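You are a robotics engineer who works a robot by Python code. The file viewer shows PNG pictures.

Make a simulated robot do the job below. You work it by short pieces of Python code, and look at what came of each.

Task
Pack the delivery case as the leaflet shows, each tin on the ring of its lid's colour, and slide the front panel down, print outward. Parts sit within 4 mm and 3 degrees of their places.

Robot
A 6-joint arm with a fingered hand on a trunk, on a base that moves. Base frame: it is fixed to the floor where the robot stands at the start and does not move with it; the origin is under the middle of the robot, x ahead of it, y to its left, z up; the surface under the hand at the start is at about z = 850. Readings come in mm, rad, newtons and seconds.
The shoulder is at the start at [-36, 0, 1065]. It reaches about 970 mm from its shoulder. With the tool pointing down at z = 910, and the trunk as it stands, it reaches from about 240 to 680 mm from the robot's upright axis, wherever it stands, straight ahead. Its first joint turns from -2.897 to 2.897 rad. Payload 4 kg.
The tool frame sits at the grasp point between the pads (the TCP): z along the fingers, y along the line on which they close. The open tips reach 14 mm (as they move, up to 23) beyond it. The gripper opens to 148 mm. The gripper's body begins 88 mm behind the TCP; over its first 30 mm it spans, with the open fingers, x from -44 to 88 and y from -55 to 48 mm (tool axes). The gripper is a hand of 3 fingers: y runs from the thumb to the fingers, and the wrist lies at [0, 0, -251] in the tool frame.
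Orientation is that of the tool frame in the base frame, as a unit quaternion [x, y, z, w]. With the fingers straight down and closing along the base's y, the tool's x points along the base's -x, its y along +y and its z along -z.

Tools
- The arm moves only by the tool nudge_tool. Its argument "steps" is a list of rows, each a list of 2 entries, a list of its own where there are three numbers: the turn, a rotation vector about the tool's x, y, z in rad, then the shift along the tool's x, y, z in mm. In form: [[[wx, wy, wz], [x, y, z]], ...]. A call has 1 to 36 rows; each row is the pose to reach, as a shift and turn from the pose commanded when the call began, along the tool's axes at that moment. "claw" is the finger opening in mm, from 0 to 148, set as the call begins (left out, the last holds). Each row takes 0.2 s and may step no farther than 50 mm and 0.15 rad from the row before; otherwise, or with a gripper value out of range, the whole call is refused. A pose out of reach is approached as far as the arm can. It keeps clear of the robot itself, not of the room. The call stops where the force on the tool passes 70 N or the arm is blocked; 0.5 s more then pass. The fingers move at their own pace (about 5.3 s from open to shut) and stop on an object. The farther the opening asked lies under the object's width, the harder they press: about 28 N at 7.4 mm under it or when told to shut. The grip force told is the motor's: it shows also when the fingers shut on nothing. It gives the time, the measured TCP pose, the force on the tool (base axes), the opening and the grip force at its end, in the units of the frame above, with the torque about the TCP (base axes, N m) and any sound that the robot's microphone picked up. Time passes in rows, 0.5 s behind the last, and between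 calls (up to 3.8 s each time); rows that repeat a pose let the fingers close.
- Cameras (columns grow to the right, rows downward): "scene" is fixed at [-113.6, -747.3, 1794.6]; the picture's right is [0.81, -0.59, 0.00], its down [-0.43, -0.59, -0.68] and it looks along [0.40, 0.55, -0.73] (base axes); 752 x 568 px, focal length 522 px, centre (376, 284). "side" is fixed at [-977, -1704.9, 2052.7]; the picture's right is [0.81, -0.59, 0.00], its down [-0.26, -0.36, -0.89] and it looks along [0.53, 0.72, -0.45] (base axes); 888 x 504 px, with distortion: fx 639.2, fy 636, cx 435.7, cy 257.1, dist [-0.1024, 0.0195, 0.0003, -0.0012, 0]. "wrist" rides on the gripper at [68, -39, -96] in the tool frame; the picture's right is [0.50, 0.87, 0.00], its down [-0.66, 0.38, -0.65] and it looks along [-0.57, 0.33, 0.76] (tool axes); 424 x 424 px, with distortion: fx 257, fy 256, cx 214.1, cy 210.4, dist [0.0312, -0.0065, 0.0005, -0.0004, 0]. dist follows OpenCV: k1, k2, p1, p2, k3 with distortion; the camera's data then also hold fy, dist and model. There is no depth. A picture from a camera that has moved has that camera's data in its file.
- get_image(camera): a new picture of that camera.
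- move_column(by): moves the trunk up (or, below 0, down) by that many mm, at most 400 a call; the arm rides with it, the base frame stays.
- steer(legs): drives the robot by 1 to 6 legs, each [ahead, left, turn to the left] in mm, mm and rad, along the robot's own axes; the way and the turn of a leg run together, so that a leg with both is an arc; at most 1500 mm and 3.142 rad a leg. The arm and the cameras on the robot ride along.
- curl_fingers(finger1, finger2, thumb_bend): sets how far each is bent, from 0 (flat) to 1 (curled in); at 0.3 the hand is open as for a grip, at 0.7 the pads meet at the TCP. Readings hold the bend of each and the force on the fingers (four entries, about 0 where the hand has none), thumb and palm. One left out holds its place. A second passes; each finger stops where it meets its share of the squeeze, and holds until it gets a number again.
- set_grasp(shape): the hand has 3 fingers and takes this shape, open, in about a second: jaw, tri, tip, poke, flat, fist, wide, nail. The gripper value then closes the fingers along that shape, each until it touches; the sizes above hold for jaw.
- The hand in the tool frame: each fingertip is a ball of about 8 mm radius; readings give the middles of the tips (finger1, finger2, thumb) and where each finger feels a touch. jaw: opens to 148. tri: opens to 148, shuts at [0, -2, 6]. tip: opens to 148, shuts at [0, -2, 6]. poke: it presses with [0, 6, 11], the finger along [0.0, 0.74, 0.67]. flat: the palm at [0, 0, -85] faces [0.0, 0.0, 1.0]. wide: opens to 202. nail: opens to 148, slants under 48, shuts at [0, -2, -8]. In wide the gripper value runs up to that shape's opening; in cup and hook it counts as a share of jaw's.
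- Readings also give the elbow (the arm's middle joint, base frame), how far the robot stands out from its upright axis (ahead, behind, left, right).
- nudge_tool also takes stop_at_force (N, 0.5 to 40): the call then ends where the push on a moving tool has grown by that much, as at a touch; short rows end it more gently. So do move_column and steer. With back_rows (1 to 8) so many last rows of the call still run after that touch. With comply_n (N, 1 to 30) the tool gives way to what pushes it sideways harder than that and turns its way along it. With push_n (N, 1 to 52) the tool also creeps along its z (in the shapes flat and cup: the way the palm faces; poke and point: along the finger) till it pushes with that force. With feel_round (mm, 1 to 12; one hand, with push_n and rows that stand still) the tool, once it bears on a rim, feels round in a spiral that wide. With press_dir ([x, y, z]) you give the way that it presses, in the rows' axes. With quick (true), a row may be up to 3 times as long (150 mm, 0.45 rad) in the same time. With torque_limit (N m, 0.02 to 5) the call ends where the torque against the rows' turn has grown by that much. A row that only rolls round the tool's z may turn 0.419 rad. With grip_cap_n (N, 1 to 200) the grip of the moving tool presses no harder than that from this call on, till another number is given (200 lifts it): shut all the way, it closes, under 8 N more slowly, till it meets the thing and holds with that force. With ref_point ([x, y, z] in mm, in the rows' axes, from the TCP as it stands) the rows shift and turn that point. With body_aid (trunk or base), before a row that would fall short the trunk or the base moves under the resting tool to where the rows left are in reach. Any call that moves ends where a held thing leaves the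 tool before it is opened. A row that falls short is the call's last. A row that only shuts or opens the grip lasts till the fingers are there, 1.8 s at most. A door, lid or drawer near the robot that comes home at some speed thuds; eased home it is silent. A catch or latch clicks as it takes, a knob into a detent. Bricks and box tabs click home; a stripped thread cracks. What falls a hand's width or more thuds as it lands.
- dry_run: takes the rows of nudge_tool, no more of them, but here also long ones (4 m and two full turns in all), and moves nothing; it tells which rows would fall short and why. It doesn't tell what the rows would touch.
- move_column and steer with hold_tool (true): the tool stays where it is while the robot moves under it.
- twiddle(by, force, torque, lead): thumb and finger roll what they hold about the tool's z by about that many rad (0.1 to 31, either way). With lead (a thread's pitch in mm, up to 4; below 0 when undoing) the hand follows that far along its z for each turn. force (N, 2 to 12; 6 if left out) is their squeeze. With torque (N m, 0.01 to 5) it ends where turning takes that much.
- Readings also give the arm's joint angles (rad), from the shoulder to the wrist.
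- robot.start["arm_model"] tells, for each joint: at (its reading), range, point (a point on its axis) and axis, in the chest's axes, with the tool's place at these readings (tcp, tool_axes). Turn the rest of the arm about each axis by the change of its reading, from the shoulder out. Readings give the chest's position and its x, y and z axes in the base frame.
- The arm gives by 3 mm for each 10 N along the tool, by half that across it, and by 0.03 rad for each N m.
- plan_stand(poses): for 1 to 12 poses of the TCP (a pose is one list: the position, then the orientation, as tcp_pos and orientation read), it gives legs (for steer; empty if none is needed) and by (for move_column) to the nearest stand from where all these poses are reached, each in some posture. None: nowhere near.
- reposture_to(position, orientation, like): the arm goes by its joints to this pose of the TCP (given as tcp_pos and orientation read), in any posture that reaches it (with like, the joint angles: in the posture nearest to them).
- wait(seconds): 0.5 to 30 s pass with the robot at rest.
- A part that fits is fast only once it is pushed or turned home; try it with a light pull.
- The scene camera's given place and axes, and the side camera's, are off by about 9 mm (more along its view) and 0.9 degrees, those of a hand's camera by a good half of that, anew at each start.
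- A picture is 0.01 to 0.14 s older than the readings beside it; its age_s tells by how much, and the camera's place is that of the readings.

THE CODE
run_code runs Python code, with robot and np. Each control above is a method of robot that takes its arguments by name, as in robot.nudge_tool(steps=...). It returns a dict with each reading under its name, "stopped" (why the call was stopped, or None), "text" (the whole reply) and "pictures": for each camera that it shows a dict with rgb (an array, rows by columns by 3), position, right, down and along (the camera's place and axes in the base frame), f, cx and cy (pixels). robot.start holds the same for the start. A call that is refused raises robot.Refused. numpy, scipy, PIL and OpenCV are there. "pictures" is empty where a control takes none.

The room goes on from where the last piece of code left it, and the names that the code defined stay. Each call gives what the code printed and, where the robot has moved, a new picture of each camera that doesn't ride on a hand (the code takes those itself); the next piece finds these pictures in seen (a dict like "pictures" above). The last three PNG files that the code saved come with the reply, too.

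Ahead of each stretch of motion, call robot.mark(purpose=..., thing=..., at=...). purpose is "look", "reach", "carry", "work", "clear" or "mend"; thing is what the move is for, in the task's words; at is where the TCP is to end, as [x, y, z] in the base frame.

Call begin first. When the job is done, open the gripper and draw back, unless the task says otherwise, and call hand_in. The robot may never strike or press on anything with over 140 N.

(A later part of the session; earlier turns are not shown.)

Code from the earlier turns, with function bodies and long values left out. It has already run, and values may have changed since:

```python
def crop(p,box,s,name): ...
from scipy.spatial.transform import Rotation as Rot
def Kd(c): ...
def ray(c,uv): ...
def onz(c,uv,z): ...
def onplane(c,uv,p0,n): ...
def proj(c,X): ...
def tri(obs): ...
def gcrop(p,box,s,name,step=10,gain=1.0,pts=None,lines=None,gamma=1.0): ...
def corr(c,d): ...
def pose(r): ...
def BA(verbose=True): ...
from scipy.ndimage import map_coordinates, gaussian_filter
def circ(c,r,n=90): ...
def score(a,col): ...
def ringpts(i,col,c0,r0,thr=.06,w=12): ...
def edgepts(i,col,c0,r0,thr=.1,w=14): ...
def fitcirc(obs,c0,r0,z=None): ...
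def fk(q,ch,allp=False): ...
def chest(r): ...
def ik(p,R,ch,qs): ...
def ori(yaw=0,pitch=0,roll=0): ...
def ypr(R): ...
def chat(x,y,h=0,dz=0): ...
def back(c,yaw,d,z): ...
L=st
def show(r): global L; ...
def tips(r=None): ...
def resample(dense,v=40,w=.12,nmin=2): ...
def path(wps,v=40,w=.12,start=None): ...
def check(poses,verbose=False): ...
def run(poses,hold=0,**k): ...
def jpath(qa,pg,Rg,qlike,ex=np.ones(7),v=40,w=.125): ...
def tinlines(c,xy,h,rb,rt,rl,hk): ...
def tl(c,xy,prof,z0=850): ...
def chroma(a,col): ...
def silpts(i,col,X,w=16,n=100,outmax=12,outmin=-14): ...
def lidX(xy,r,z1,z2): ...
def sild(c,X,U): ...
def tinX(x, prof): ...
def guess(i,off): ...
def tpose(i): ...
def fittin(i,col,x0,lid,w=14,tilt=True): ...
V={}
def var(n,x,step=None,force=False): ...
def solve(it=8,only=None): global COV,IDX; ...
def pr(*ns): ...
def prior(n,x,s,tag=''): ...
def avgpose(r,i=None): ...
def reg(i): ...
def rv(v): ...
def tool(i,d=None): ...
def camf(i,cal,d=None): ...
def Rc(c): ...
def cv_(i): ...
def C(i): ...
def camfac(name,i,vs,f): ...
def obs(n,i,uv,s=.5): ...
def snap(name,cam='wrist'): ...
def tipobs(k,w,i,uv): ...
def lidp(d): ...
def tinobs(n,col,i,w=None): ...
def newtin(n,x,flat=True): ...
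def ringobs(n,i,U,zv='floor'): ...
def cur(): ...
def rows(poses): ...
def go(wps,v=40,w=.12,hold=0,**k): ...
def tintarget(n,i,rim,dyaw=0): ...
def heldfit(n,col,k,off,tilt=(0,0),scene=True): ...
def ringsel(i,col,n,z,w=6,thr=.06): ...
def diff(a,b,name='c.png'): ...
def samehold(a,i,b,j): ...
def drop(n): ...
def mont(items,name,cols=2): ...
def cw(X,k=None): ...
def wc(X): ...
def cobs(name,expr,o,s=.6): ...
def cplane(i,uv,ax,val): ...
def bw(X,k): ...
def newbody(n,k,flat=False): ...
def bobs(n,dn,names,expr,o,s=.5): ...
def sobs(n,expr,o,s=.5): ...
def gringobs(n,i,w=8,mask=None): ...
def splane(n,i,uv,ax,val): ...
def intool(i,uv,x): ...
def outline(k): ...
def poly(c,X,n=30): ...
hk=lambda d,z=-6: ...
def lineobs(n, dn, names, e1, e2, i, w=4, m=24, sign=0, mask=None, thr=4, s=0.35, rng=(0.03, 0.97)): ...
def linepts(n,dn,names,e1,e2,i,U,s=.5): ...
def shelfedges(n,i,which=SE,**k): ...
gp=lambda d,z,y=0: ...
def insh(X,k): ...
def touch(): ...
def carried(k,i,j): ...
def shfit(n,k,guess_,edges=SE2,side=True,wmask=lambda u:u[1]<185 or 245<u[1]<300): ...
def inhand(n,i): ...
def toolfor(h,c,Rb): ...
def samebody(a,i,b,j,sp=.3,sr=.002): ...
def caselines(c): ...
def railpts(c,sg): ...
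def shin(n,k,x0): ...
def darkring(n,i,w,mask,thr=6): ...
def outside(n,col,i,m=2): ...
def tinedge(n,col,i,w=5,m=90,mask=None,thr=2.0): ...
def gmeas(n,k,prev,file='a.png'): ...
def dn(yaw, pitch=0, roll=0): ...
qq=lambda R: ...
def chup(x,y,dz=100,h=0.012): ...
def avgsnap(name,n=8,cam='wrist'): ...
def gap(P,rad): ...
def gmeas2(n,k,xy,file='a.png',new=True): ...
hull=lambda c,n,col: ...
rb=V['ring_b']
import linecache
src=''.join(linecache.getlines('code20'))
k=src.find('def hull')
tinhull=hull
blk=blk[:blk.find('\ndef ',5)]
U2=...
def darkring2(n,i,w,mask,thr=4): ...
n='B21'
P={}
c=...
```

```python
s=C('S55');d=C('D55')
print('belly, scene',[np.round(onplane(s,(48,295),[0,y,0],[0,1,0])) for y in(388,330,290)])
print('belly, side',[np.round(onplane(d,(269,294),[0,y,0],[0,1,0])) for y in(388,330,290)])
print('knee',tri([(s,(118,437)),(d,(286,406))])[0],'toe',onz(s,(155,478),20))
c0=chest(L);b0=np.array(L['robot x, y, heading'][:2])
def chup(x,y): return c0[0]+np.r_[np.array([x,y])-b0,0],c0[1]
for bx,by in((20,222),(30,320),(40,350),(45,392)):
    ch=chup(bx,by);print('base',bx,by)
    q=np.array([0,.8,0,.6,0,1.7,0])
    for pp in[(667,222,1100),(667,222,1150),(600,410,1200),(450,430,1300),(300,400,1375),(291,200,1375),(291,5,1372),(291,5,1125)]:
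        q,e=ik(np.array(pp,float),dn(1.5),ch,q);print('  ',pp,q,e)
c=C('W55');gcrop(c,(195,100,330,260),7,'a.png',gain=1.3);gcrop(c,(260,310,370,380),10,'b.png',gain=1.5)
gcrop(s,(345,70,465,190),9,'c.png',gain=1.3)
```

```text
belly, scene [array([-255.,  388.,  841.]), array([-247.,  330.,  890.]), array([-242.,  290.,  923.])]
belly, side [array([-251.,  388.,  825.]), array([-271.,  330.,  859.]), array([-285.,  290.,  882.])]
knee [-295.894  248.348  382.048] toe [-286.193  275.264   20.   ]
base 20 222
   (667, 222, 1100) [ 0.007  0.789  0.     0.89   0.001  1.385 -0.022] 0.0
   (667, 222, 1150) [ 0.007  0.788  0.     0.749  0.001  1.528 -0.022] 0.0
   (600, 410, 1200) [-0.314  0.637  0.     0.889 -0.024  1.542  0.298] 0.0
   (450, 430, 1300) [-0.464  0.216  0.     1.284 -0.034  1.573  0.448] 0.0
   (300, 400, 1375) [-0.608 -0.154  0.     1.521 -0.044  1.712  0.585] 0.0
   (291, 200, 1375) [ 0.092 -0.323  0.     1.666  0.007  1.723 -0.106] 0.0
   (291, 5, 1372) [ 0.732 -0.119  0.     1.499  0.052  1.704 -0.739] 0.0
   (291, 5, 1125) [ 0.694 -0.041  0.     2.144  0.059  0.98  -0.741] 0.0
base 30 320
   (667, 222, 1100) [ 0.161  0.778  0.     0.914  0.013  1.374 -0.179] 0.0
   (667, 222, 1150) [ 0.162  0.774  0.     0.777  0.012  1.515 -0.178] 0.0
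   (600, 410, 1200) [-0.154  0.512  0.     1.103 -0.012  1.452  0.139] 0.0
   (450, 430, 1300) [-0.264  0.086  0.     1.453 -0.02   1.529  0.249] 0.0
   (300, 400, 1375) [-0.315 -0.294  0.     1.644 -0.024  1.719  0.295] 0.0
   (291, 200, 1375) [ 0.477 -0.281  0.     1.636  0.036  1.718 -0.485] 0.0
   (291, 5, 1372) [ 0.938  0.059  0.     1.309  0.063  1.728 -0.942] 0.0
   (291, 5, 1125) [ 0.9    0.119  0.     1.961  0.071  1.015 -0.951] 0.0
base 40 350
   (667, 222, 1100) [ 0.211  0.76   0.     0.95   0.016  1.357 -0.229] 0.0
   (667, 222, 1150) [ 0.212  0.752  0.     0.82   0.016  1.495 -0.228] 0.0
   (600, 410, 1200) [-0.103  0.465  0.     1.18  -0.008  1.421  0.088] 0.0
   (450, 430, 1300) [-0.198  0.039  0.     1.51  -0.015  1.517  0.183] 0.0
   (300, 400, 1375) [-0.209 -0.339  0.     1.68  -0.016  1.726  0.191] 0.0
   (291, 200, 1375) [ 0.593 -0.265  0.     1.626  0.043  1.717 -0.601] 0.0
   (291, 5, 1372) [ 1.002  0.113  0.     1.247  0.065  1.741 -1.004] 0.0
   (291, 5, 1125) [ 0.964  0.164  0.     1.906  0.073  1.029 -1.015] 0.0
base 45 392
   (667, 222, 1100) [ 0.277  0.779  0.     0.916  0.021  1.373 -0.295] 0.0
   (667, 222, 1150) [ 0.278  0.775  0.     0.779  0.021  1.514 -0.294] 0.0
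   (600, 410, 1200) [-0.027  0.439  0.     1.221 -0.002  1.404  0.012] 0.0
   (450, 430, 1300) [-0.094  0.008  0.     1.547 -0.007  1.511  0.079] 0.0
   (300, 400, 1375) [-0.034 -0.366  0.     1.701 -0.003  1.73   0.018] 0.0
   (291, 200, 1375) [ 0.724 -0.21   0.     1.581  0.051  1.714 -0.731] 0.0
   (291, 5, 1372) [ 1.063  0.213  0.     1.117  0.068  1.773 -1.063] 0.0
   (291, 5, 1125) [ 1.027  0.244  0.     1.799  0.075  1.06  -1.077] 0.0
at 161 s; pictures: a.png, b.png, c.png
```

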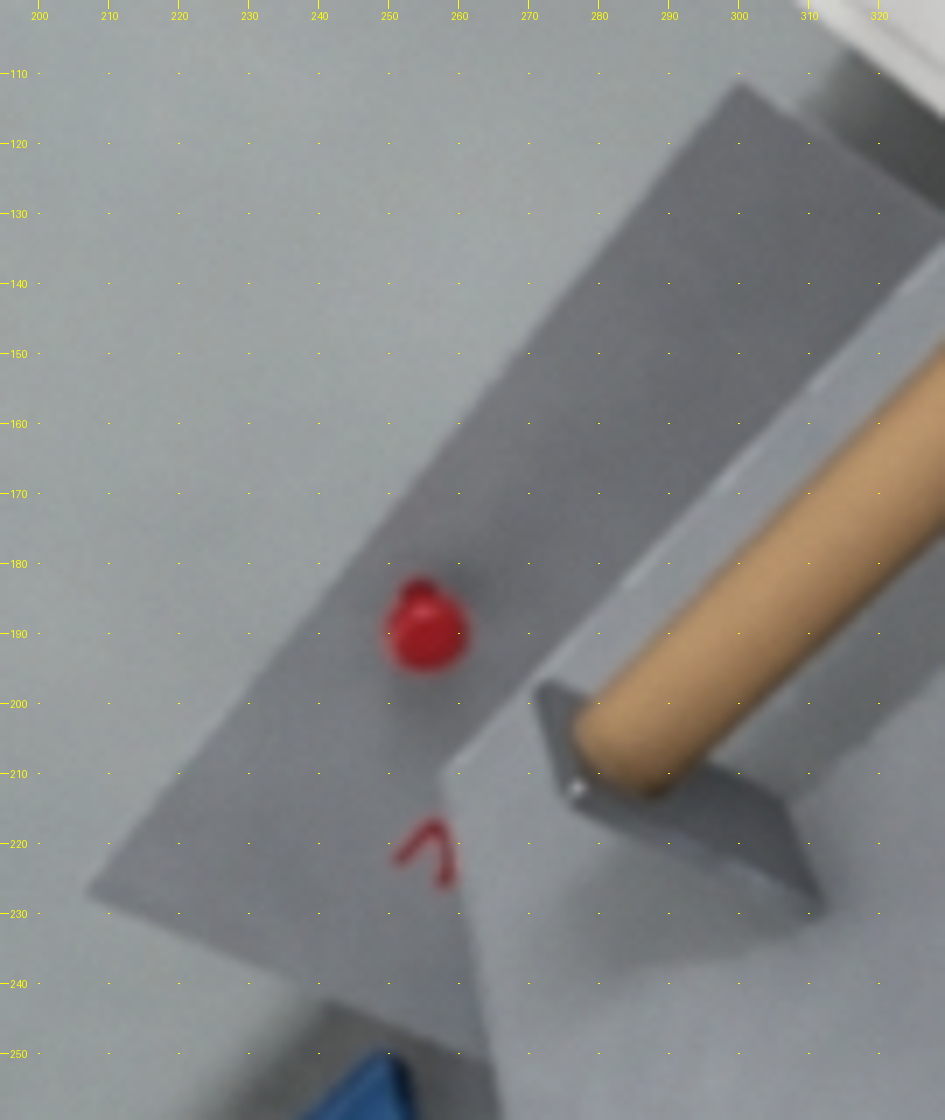

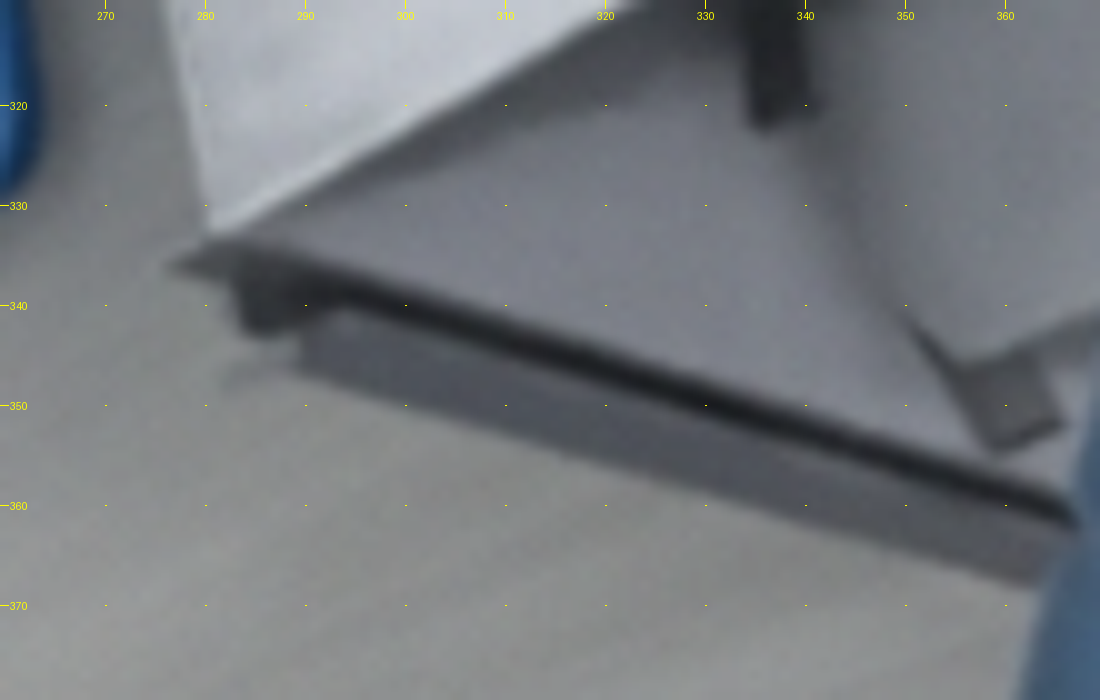

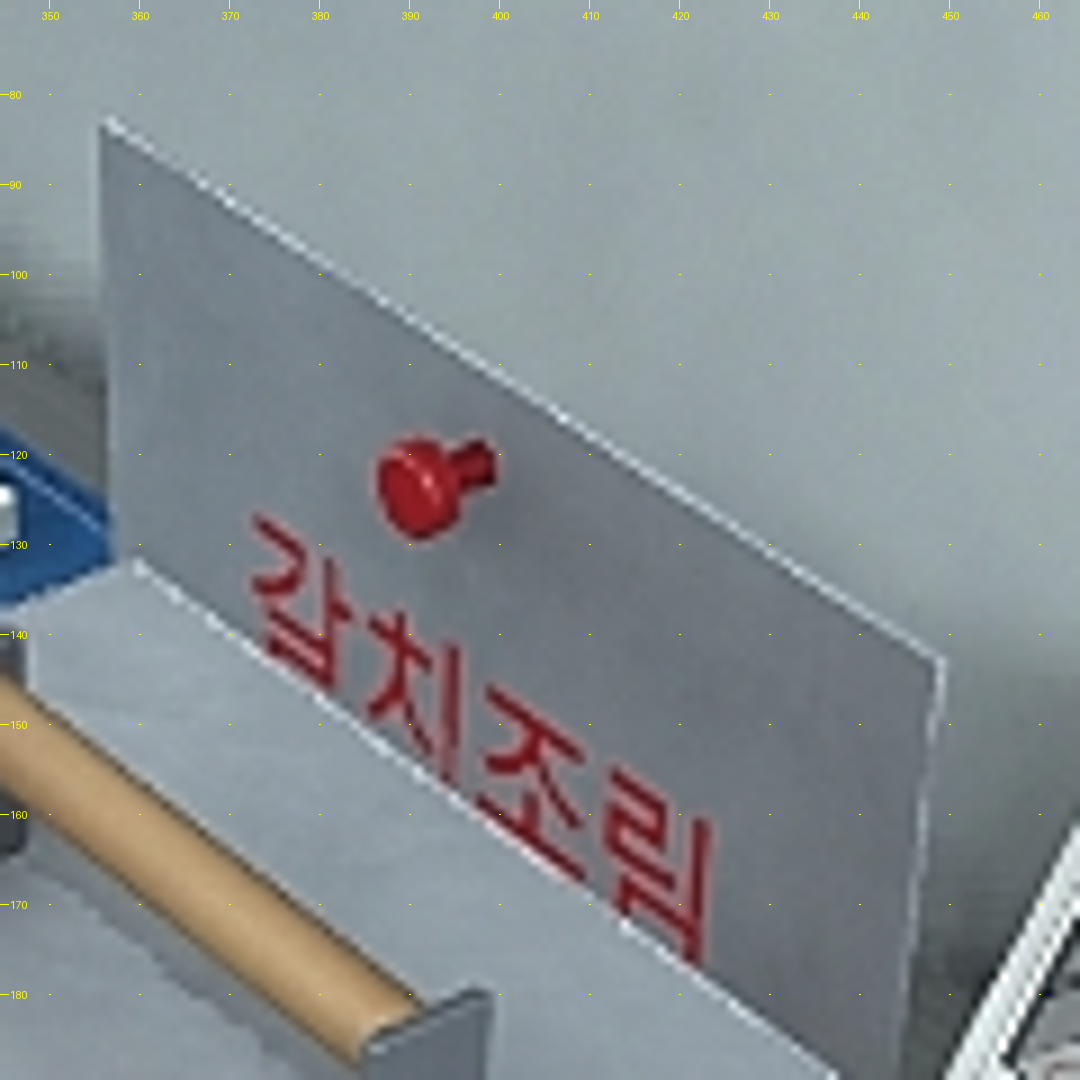

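```python
show(robot.steer(legs=[[402,0,0]]));print(L['text'])
snap('W56');snap('S56','scene');snap('D56','side')
gcrop(C('W56'),(0,0,424,424),2,'a.png',step=40,gain=1.2)
```

```text
t 164.2 stop None p [ 655.1   23.4 1303. ] ypr [ 1.14  0.12 -1.03] F [-0.3, 0.4, -0.3] T [0.02, -0.04, -0.01]
 gap 86.0 ff 0.1 fingers bend [0.28, 0.41, 0.6] forces [0.1, 0.0, 0.0, 0.0, 0.0, 0.0] tips [[73.2, 41.5, 5.5], [-53.4, 29.5, 6.1], [-0.1, -27.1, 5.9]]
 q [0.815, 0.468, 0.0, 1.66, 2.093, 1.007, 0.812] base [40.6, 387.2, 0.01] chest [5.2, 390.6, 1167.2]
t: 164.2
tcp_pos: [655.1, 23.4, 1303.0]
orientation: [0.51, -0.491, 0.499, -0.5]
wrist_force: [-0.3, 0.4, -0.3]
wrist_torque: [0.02, -0.04, -0.01]
finger_gap: 86.0
finger_force: 0.1
shape: fingers
bend: [0.28, 0.41, 0.6]
finger forces: [0.1, 0.0, 0.0, 0.0, 0.0, 0.0]
fingertips: [[73.2, 41.5, 5.5], [-53.4, 29.5, 6.1], [-0.1, -27.1, 5.9]]
joint angles: [0.815, 0.468, 0.0, 1.66, 2.093, 1.007, 0.812]
elbow: [199.0, 245.4, 1472.4]
trunk travel left (down, up): [-312.0, 5.0]
robot x, y, heading: [40.6, 387.2, 0.01]
stands out: [625.0, 260.0, 344.0, 468.0]
chest position: [5.2, 390.6, 1167.2]
chest axes: [[0.9969, 0.011, -0.0776], [-0.011, 0.9999, 0.0], [0.0776, 0.0008, 0.997]]
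at 164 s; pictures: scene, side, a.png
```

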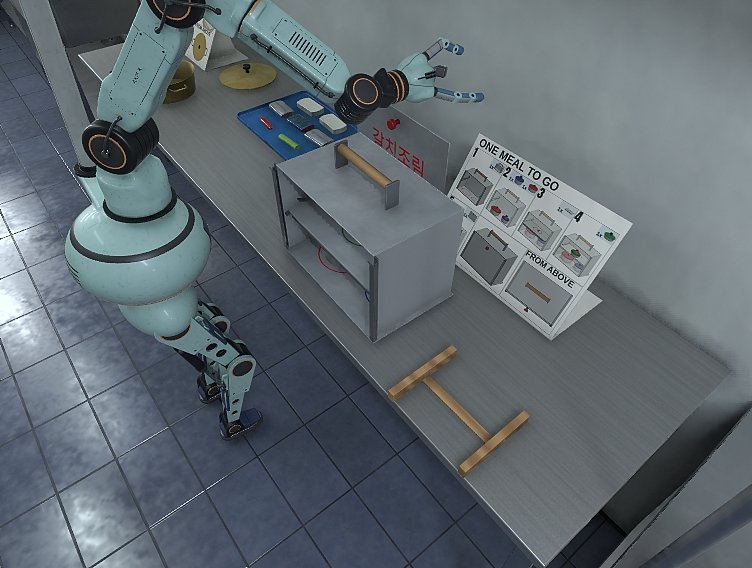

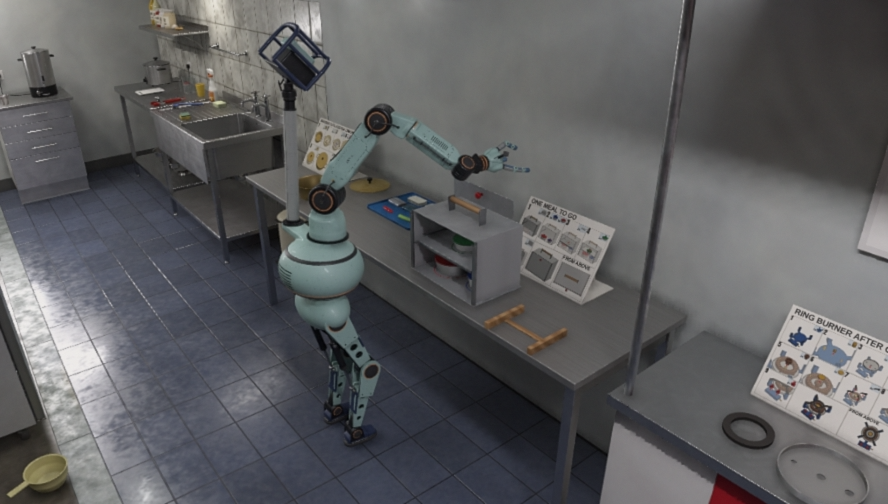

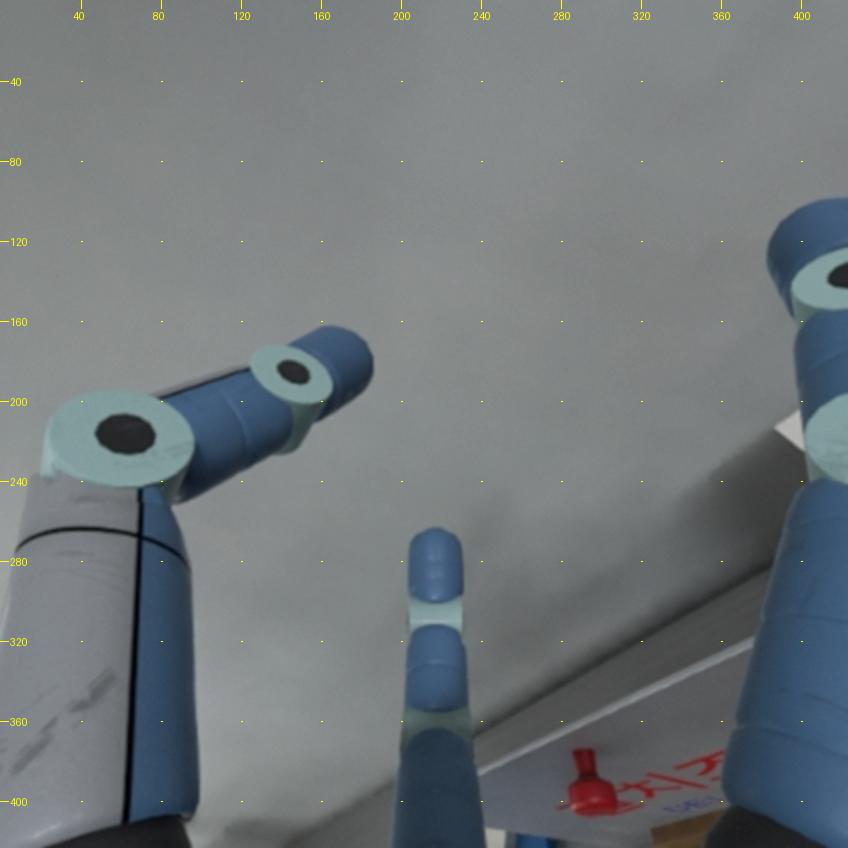

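```python
c=C('W56');print('table back',onz(c,(300,330),850),onz(c,(380,284),850))
qa=np.array(L['joint angles'])
ps=jpath(qa,np.array([668,222,1145.]),dn(2),[.277,.78,0,.8,.02,1.5,-.29],w=.135)
check(ps)
q=qa
for a,b in ps:
    q,e=ik(a,b,chest(L),q);print(np.round(a),np.round(b[:,2],2),np.round(b[:,1],2),q)
rw=rows(ps);print(np.round([np.linalg.norm(np.array(rw[i+1][0])-rw[i][0]) for i in range(len(rw)-1)],3))
print(robot.dry_run(steps=rw)['text'])
```

```text
table back [836.292 388.117 850.   ] [845.192 167.769 850.   ]
rows 26 ikerr 0.0 qmin [ 0.28   0.472  0.     0.785  0.021  1.014 -0.305] qmax [0.81  0.781 0.    1.648 2.065 1.502 0.798]
[ 659.   31. 1302.] [ 1.    0.05 -0.01] [-0.01 -0.05 -1.  ] [0.81  0.472 0.    1.648 2.065 1.014 0.798]
[ 667.   46. 1300.] [ 0.99  0.1  -0.03] [-0.01 -0.12 -0.99] [0.796 0.48  0.    1.625 2.011 1.026 0.769]
[ 676.   69. 1296.] [ 0.98  0.18 -0.06] [-0.02 -0.22 -0.98] [0.776 0.492 0.    1.591 1.931 1.046 0.726]
[ 685.   91. 1291.] [ 0.96  0.25 -0.09] [-0.01 -0.32 -0.95] [0.755 0.504 0.    1.557 1.85  1.065 0.682]
[ 691.  112. 1285.] [ 0.94  0.32 -0.13] [ 0.02 -0.41 -0.91] [0.734 0.517 0.    1.523 1.77  1.084 0.638]
[ 696.  133. 1278.] [ 0.91  0.39 -0.17] [ 0.05 -0.5  -0.87] [0.713 0.529 0.    1.489 1.688 1.104 0.595]
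[ 699.  152. 1270.] [ 0.87  0.44 -0.22] [ 0.09 -0.57 -0.81] [0.692 0.541 0.    1.455 1.607 1.123 0.551]
[ 701.  171. 1261.] [ 0.83  0.49 -0.27] [ 0.14 -0.64 -0.75] [0.67  0.553 0.    1.42  1.525 1.143 0.506]
[ 701.  188. 1252.] [ 0.78  0.54 -0.32] [ 0.2  -0.7  -0.69] [0.649 0.566 0.    1.386 1.443 1.162 0.462]
[ 701.  203. 1242.] [ 0.73  0.57 -0.37] [ 0.26 -0.74 -0.62] [0.628 0.578 0.    1.351 1.361 1.182 0.417]
[ 699.  216. 1232.] [ 0.68  0.6  -0.43] [ 0.33 -0.77 -0.55] [0.606 0.591 0.    1.316 1.278 1.202 0.373]
[ 697.  228. 1221.] [ 0.62  0.62 -0.48] [ 0.4  -0.78 -0.48] [0.584 0.603 0.    1.281 1.194 1.222 0.327]
[ 694.  238. 1211.] [ 0.56  0.62 -0.54] [ 0.47 -0.78 -0.4 ] [0.562 0.616 0.    1.245 1.11  1.242 0.282]
[ 691.  246. 1200.] [ 0.51  0.62 -0.6 ] [ 0.55 -0.77 -0.33] [0.54  0.629 0.    1.209 1.025 1.262 0.236]
[ 688.  252. 1190.] [ 0.45  0.61 -0.65] [ 0.62 -0.74 -0.26] [0.518 0.642 0.    1.173 0.94  1.282 0.19 ]
[ 684.  257. 1180.] [ 0.39  0.59 -0.71] [ 0.69 -0.7  -0.2 ] [0.496 0.655 0.    1.137 0.853 1.303 0.144]
[ 680.  259. 1171.] [ 0.33  0.56 -0.76] [ 0.75 -0.64 -0.14] [0.473 0.668 0.    1.1   0.766 1.324 0.097]
[ 677.  259. 1163.] [ 0.28  0.51 -0.81] [ 0.81 -0.58 -0.09] [0.45  0.681 0.    1.062 0.678 1.345 0.049]
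[ 674.  258. 1156.] [ 0.23  0.46 -0.86] [ 0.86 -0.51 -0.04] [0.427 0.695 0.    1.025 0.589 1.366 0.001]
[ 671.  255. 1150.] [ 0.18  0.41 -0.9 ] [ 0.91 -0.42 -0.01] [ 0.404  0.709  0.     0.986  0.498  1.388 -0.048]
[ 669.  251. 1145.] [ 0.13  0.34 -0.93] [ 0.94 -0.33  0.01] [ 0.38   0.723  0.     0.947  0.406  1.41  -0.098]
[ 668.  245. 1142.] [ 0.09  0.26 -0.96] [ 0.97 -0.24  0.03] [ 0.356  0.737  0.     0.908  0.313  1.432 -0.148]
[ 667.  238. 1141.] [ 0.06  0.18 -0.98] [ 0.99 -0.15  0.03] [ 0.331  0.751  0.     0.868  0.218  1.455 -0.199]
[ 667.  230. 1142.] [ 0.03  0.09 -1.  ] [ 1.   -0.06  0.02] [ 0.306  0.766  0.     0.826  0.121  1.478 -0.251]
[ 668.  225. 1144.] [ 0.01  0.03 -1.  ] [1.   0.01 0.01] [ 0.289  0.776  0.     0.799  0.055  1.494 -0.287]
[ 668.  222. 1145.] [ 0.  0. -1.] [1.   0.03 0.  ] [ 0.28   0.781  0.     0.785  0.021  1.502 -0.305]
[0.088 0.131 0.131 0.131 0.131 0.131 0.131 0.131 0.131 0.131 0.132 0.132 0.132 0.132 0.132 0.132 0.132 0.132 0.132 0.132 0.132 0.133 0.133 0.089 0.045]
every row is in reach
fingertips at the last pose, as now bent (base frame): [[707.0, 296.0, 1140.0], [700.0, 170.0, 1139.0], [641.0, 221.0, 1139.0]]
at 164 s; pictures: scene, side
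```

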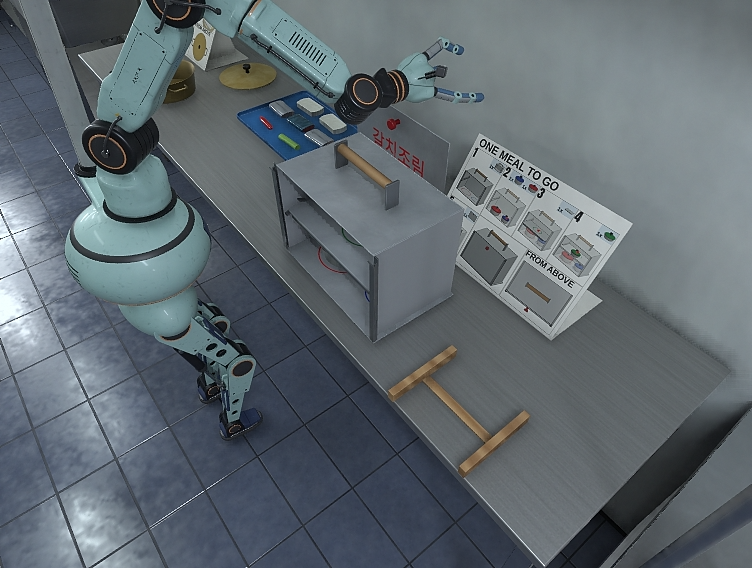

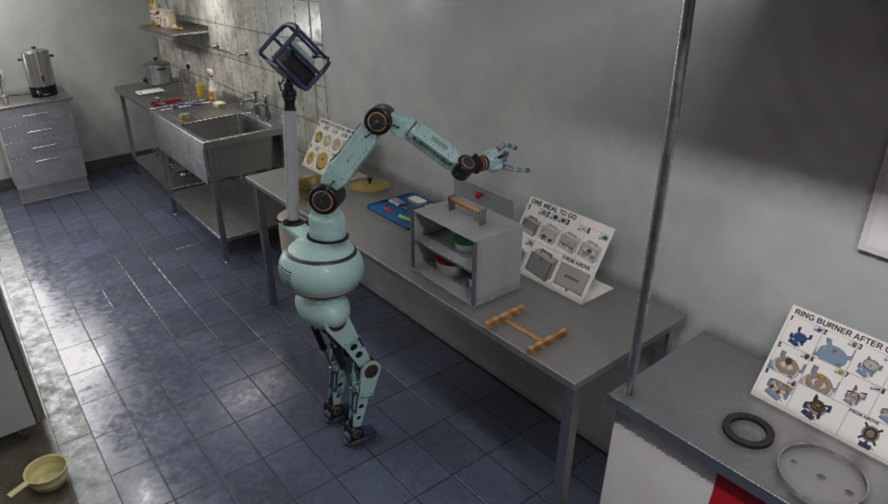

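```python
p0,R0=cur();ang=np.cumsum([Rot.from_matrix(a.T@b).magnitude() for a,b in zip([R0]+[x[1] for x in ps[:-1]],[x[1] for x in ps])]);S=ang/ang[-1]
pg=np.array([670,222,1142.])
ps2=[(np.array([p0[0]+(pg[0]-p0[0])*s+18*np.sin(np.pi*s),p0[1]+(pg[1]-p0[1])*(1-(1-s)**2.3),p0[2]+(pg[2]-p0[2])*s**1.15]),b) for s,(a,b) in zip(S,ps)]
assert check(ps2)<1;print(robot.dry_run(steps=rows(ps2))['text'])
run(ps2,claw=50)
snap('W57');snap('S57','scene')
gcrop(C('W57'),(0,0,424,424),3,'a.png',step=20,gain=1.2)
gcrop(C('S57'),(345,50,465,190),8,'b.png',gain=1.3)
```

```text
rows 26 ikerr 0.0 qmin [ 0.279  0.468  0.     0.696  0.021  1.019 -0.304] qmax [0.815 0.815 0.    1.656 2.064 1.571 0.796]
every row is in reach
fingertips at the last pose, as now bent (base frame): [[709.0, 296.0, 1137.0], [702.0, 170.0, 1136.0], [643.0, 221.0, 1136.0]]
t 169.7 stop None p [ 670.   221.6 1142.8] ypr [-177.73   90.      0.  ] F [-0.1, 0.6, -0.1] T [-0.01, 0.0, 0.0]
 gap 49.8 ff 0.0 wide bend [0.56, 0.57, 0.57] forces [0.0, 0.0, 0.0, 0.0, 0.0, 0.0] tips [[27.2, 17.2, 6.2], [-29.0, 15.8, 5.5], [-0.5, -33.5, 6.1]]
 q [0.279, 0.794, 0.0, 0.766, 0.021, 1.506, -0.307] base [40.8, 387.2, 0.01] chest [5.2, 390.7, 1167.1]
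  {"joints allow a turn about the tool's z of": [3.316, -2.618]}
at 170 s; pictures: scene, side, a.png, b.png
```

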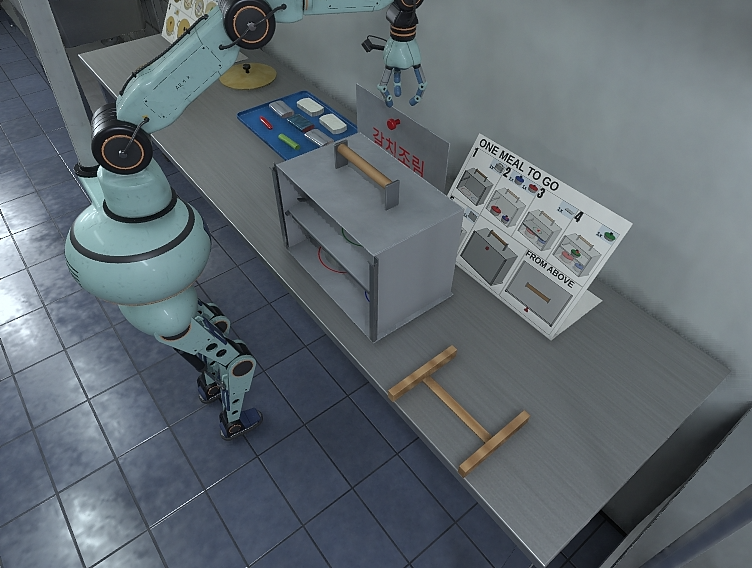

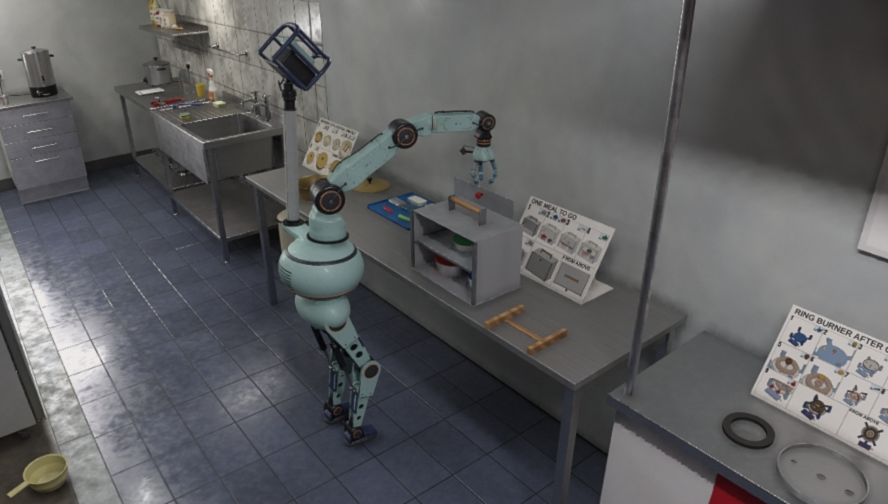

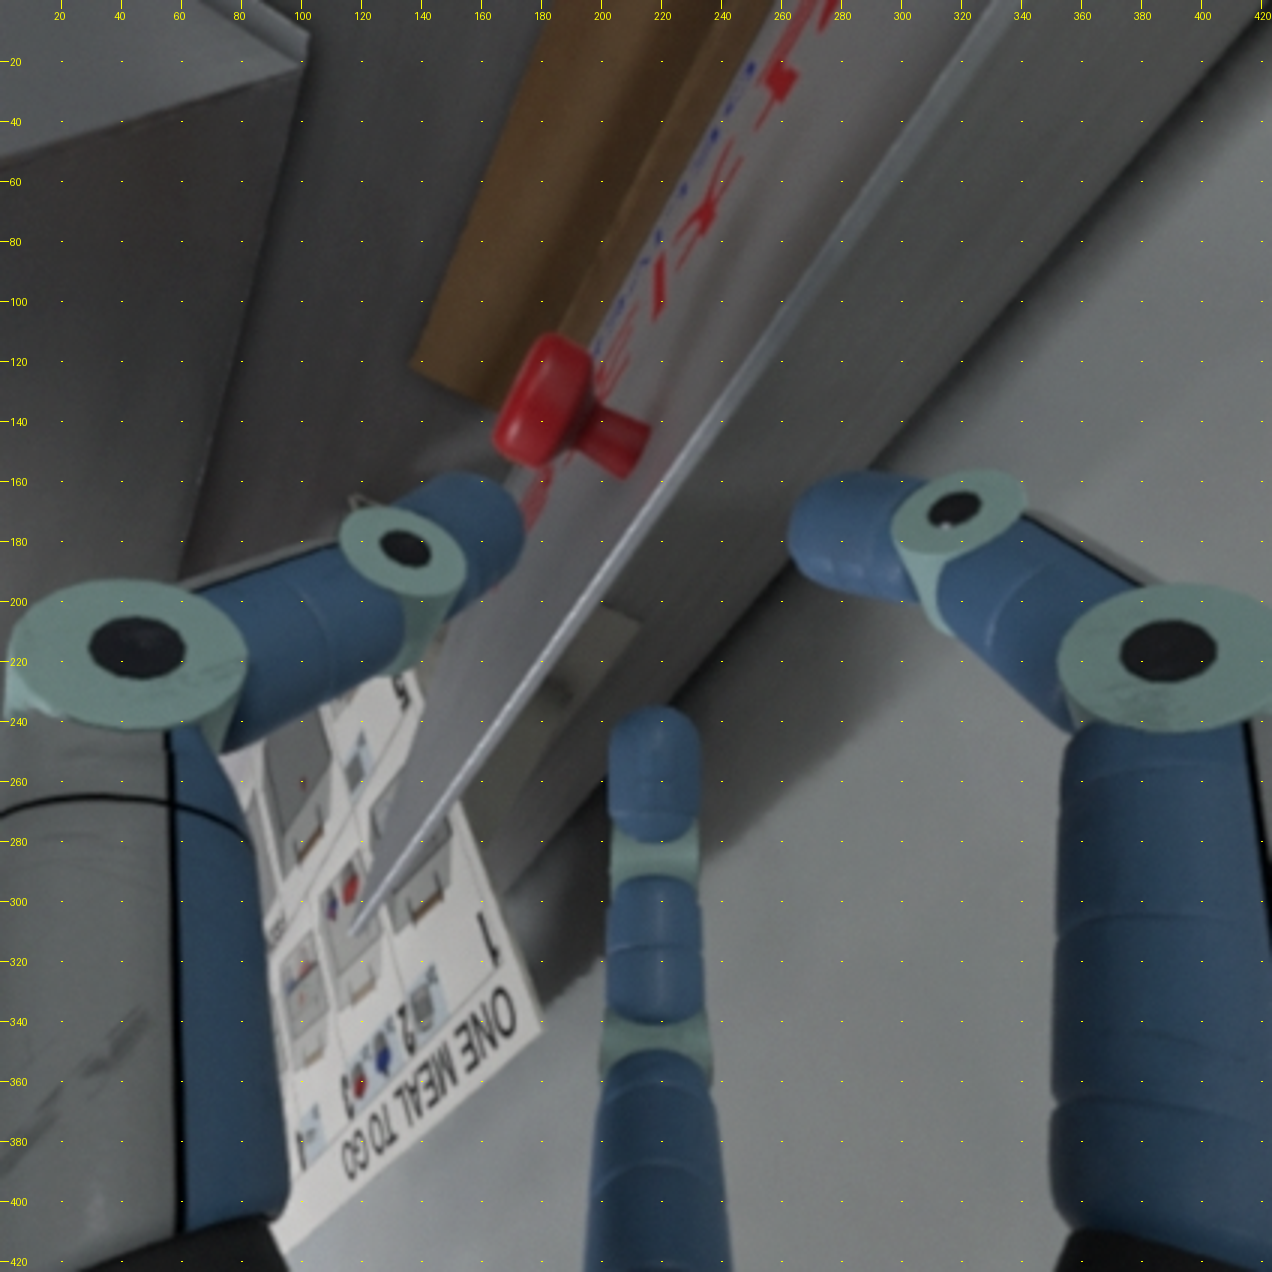

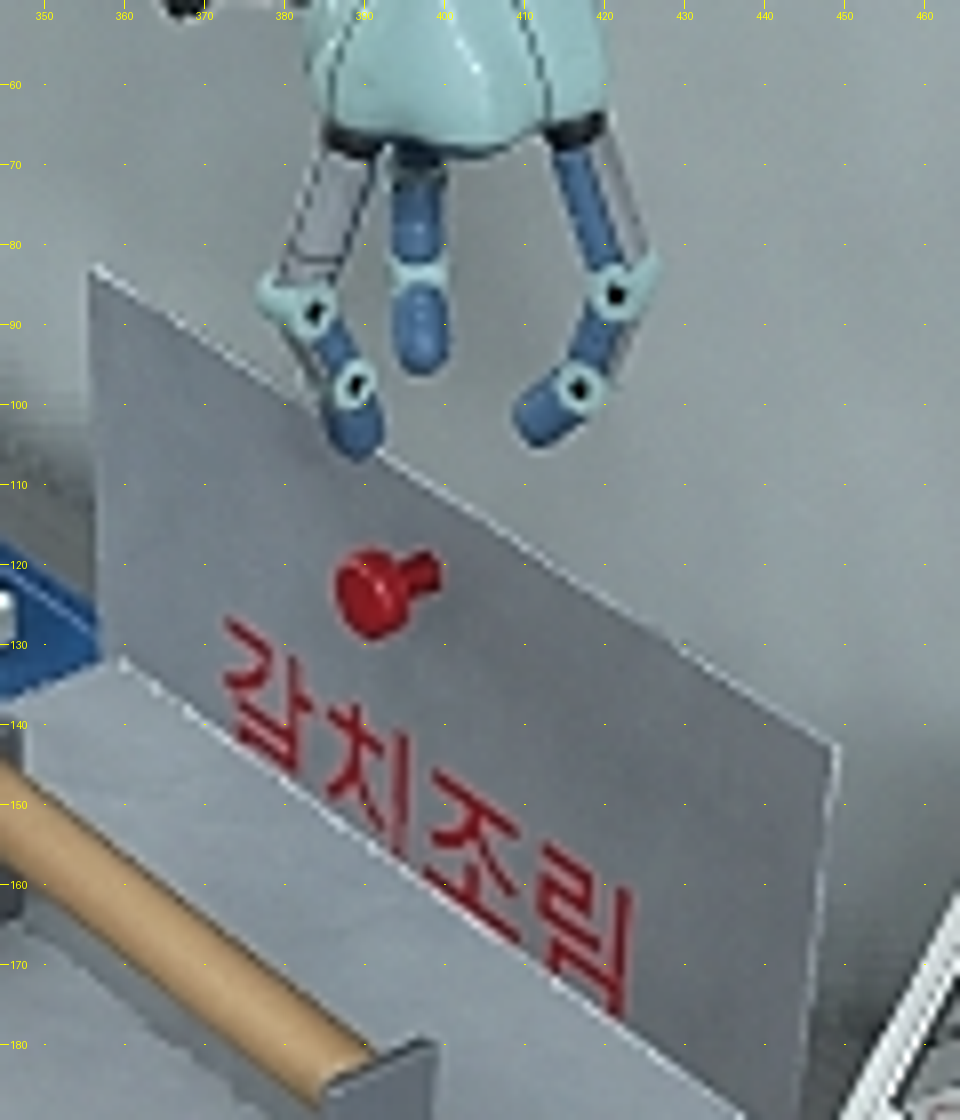

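```python
avgsnap('W57',4)
gcrop(C('W57'),(90,210,190,330),8,'a.png',gain=1.2)
gcrop(C('W57'),(130,90,260,200),8,'b.png',gain=1.5)
gcrop(C('W56'),(230,310,390,424),6,'c.png',gain=1.5)
```

```text
frame diff 2.5311294796487482
at 170 s; pictures: a.png, b.png, c.png
```

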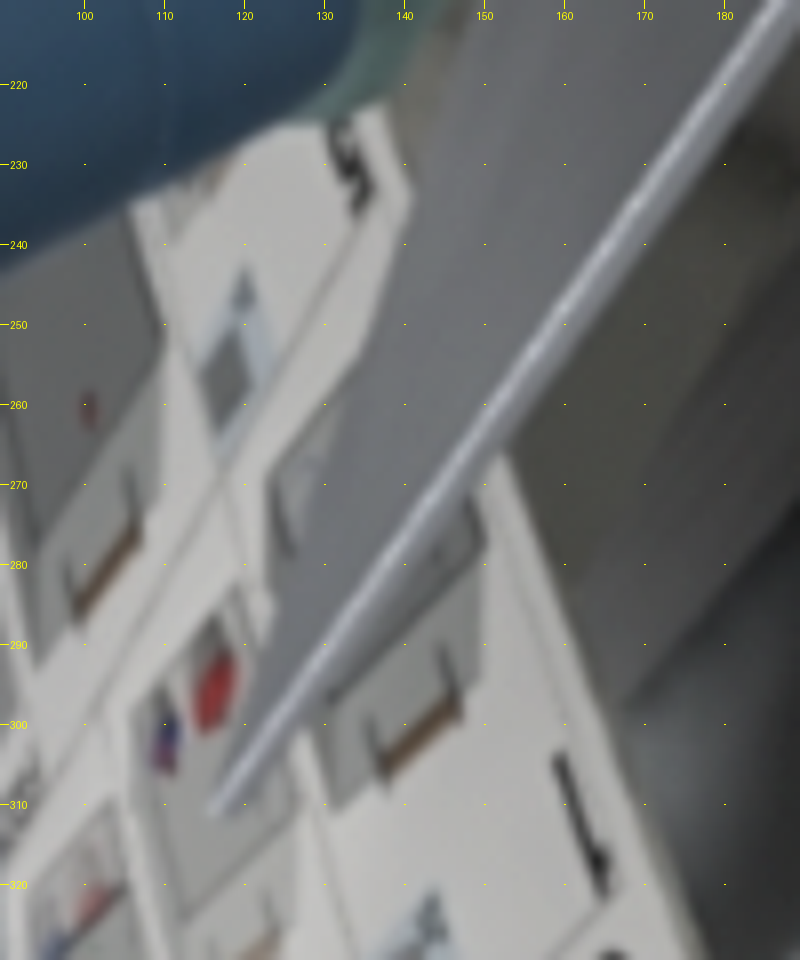

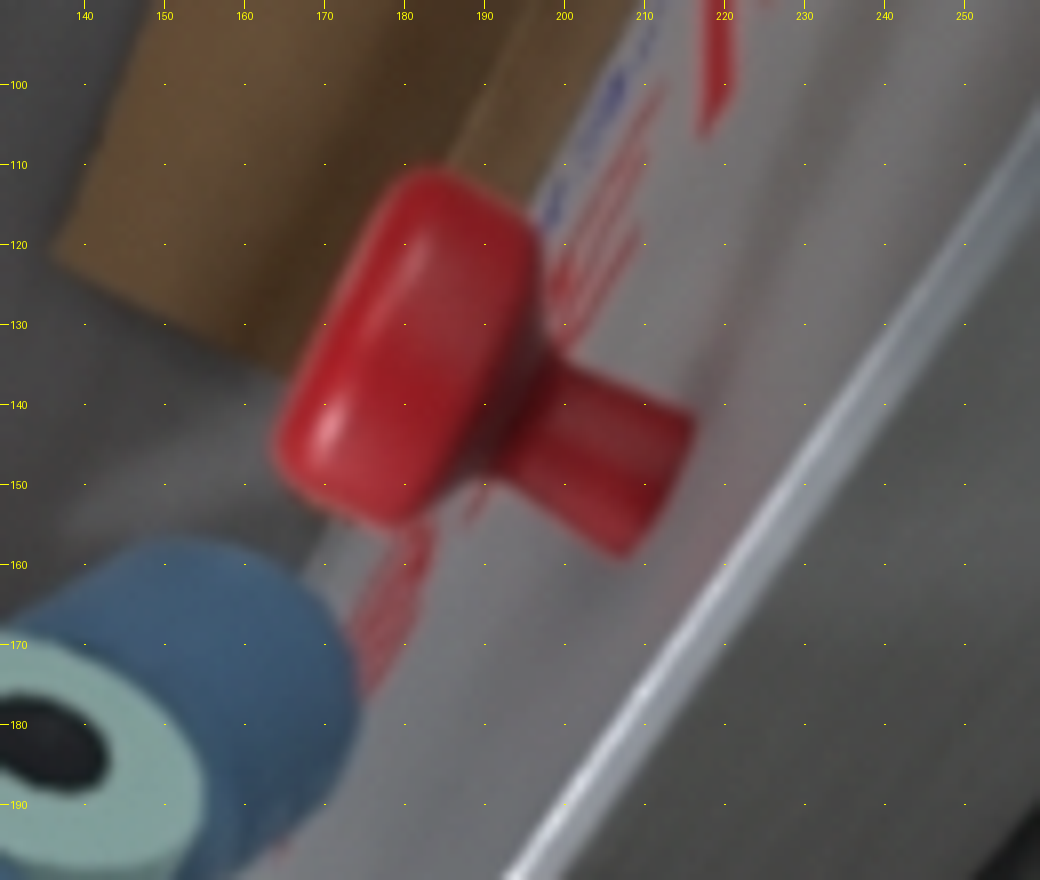

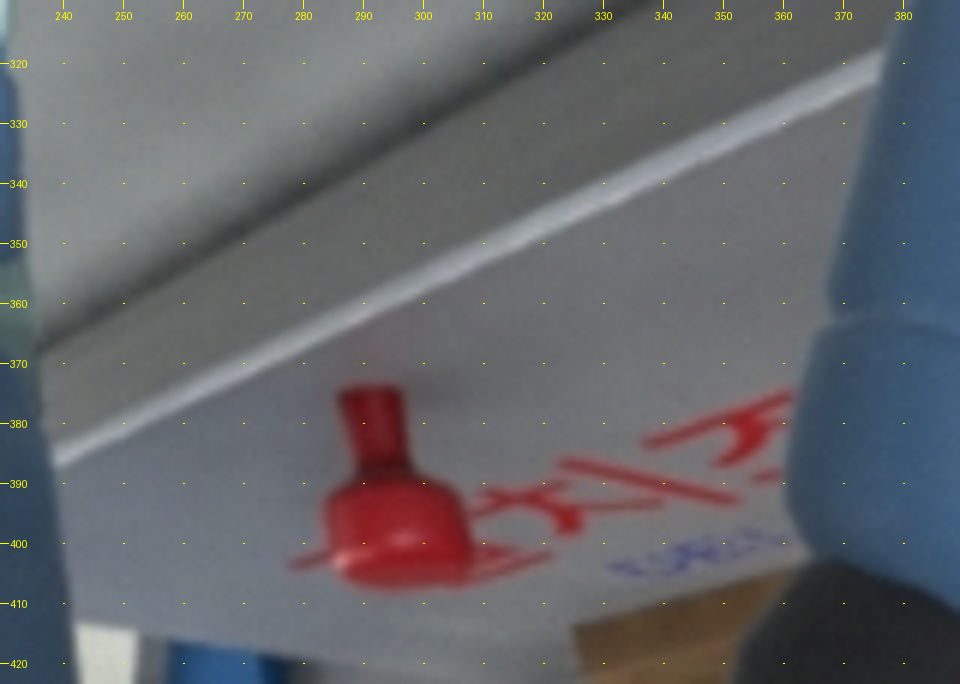

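```python
PN=['hw','H','t','kx','kz']
var('pd',[187.5,248,3,22,29],force=True);prior('pd',[187.5,248,3,22,29],[3,3,1,5,5])
newbody('P0',[0,0,np.radians(2),670,222,1104.5])
bobs('P0','pd',PN,'(0,0,-kz)',{'W57':(211,150.5),'W56':(291.5,375.5),'S55':(397.8,121)},.7)
bobs('P0','pd',PN,'(-kx,0,-kz)',{'W57':(181,133),'W56':(295.7,398.5),'W55':(255.3,190),'S55':(390.9,123.7)},.6)
bobs('P0','pd',PN,'(0,hw,0)',{'S55':(355.8,83.2),'W55':(206.3,227)},.7)
bobs('P0','pd',PN,'(0,-hw,0)',{'S55':(449,143.3),'W55':(300,111),'W57':(115.3,311)},.7)
solve(only=['P0','pd','TW55','TW56','TW57']);print(V['P0'],V['pd'])
def plines(c,n):
    hw,H,t=V['pd'][:3];k=V[n] if isinstance(n,str) else n
    return poly(c,bw([(0,hw,0),(0,-hw,0),(0,-hw,-H),(0,hw,-H),(0,hw,0)],k))+poly(c,bw([(t,hw,0),(t,-hw,0)],k))
PU={}
for it in range(2):
    PU['W57']=np.r_[lineobs('P0','pd',PN,'(0,hw,0)','(0,-hw,0)','W57',w=3,m=40,sign=-1,thr=3),lineobs('P0','pd',PN,'(t,hw,0)','(t,-hw,0)','W57',w=3,m=40,sign=1,thr=3),lineobs('P0','pd',PN,'(0,-hw,0)','(0,-hw,-H)','W57',w=3,m=60,mask=lambda u:u[1]>225)]
    PU['W56']=np.r_[lineobs('P0','pd',PN,'(0,hw,0)','(0,-hw,0)','W56',w=3,m=40,sign=-1,mask=lambda u:240<u[0]<374),lineobs('P0','pd',PN,'(t,hw,0)','(t,-hw,0)','W56',w=3,m=40,sign=1,mask=lambda u:240<u[0]<374)]
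    PU['W55']=np.r_[lineobs('P0','pd',PN,'(t,hw,0)','(t,-hw,0)','W55',w=3),lineobs('P0','pd',PN,'(0,hw,0)','(0,hw,-H)','W55',w=3,rng=(.03,.5))]
    PU['S55']=np.r_[lineobs('P0','pd',PN,'(0,hw,0)','(0,-hw,0)','S55',w=2,sign=-1,s=.5),lineobs('P0','pd',PN,'(0,hw,0)','(0,hw,-H)','S55',w=2,rng=(.03,.6))]
    solve(only=['P0','pd','TW55','TW56','TW57']);print(np.degrees(V['P0'][:3]),V['P0'][3:],V['pd'],{k:len(v) for k,v in PU.items()})
for i in('W55','W56','W57'): print(i,V['T'+i],tool(i)[0])
h=inhand('P0','W57');print(h[0],Rot.from_matrix(dn(0)@h[1]).as_rotvec(degrees=True))
c=C('W57');gcrop(c,(80,0,350,330),4,'a.png',gain=1.3,pts=PU['W57'],lines=plines(c,'P0'))
s=C('S57');p,R=tool('W57');gcrop(s,(345,50,465,190),8,'b.png',gain=1.3,pts=proj(s,p+np.array([[28.5,16.5,6],[-28.5,16.5,6],[0,-33,6]])@R.T),lines=plines(s,'P0'))
```

```text
cost 4.4
[  -0.007    0.01     0.021  667.632  219.591 1105.708] [188.957 248.      3.     23.106  28.663]
few (t,hw,0) (t,-hw,0) W57
few (t,hw,0) (t,-hw,0) W56
cost 54.8
[-0.06  -0.039  1.402] [ 668.233  219.809 1107.062] [189.046 248.      1.561  24.09   30.553] {'W57': 41, 'W56': 5, 'W55': 46, 'S55': 45}
few (t,hw,0) (t,-hw,0) W57
few (t,hw,0) (t,-hw,0) W56
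cost 46.3
[-0.132  0.236  1.558] [ 668.712  219.807 1106.827] [188.889 248.      1.584  24.108  30.551] {'W57': 43, 'W56': 23, 'W55': 46, 'S55': 47}
W55 [ 0.001 -0.001  0.     0.296  0.126  1.275] [ 249.105   19.923 1303.418]
W56 [-0.     0.     0.    -1.053  0.061 -0.575] [ 654.041   24.488 1302.578]
W57 [ 0.     0.     0.    -0.001  0.609 -0.292] [ 670.586  222.306 1142.859]
[-2.386 -1.985 36.034] [-0.068  0.263 -0.693]
at 170 s; pictures: a.png, b.png
```

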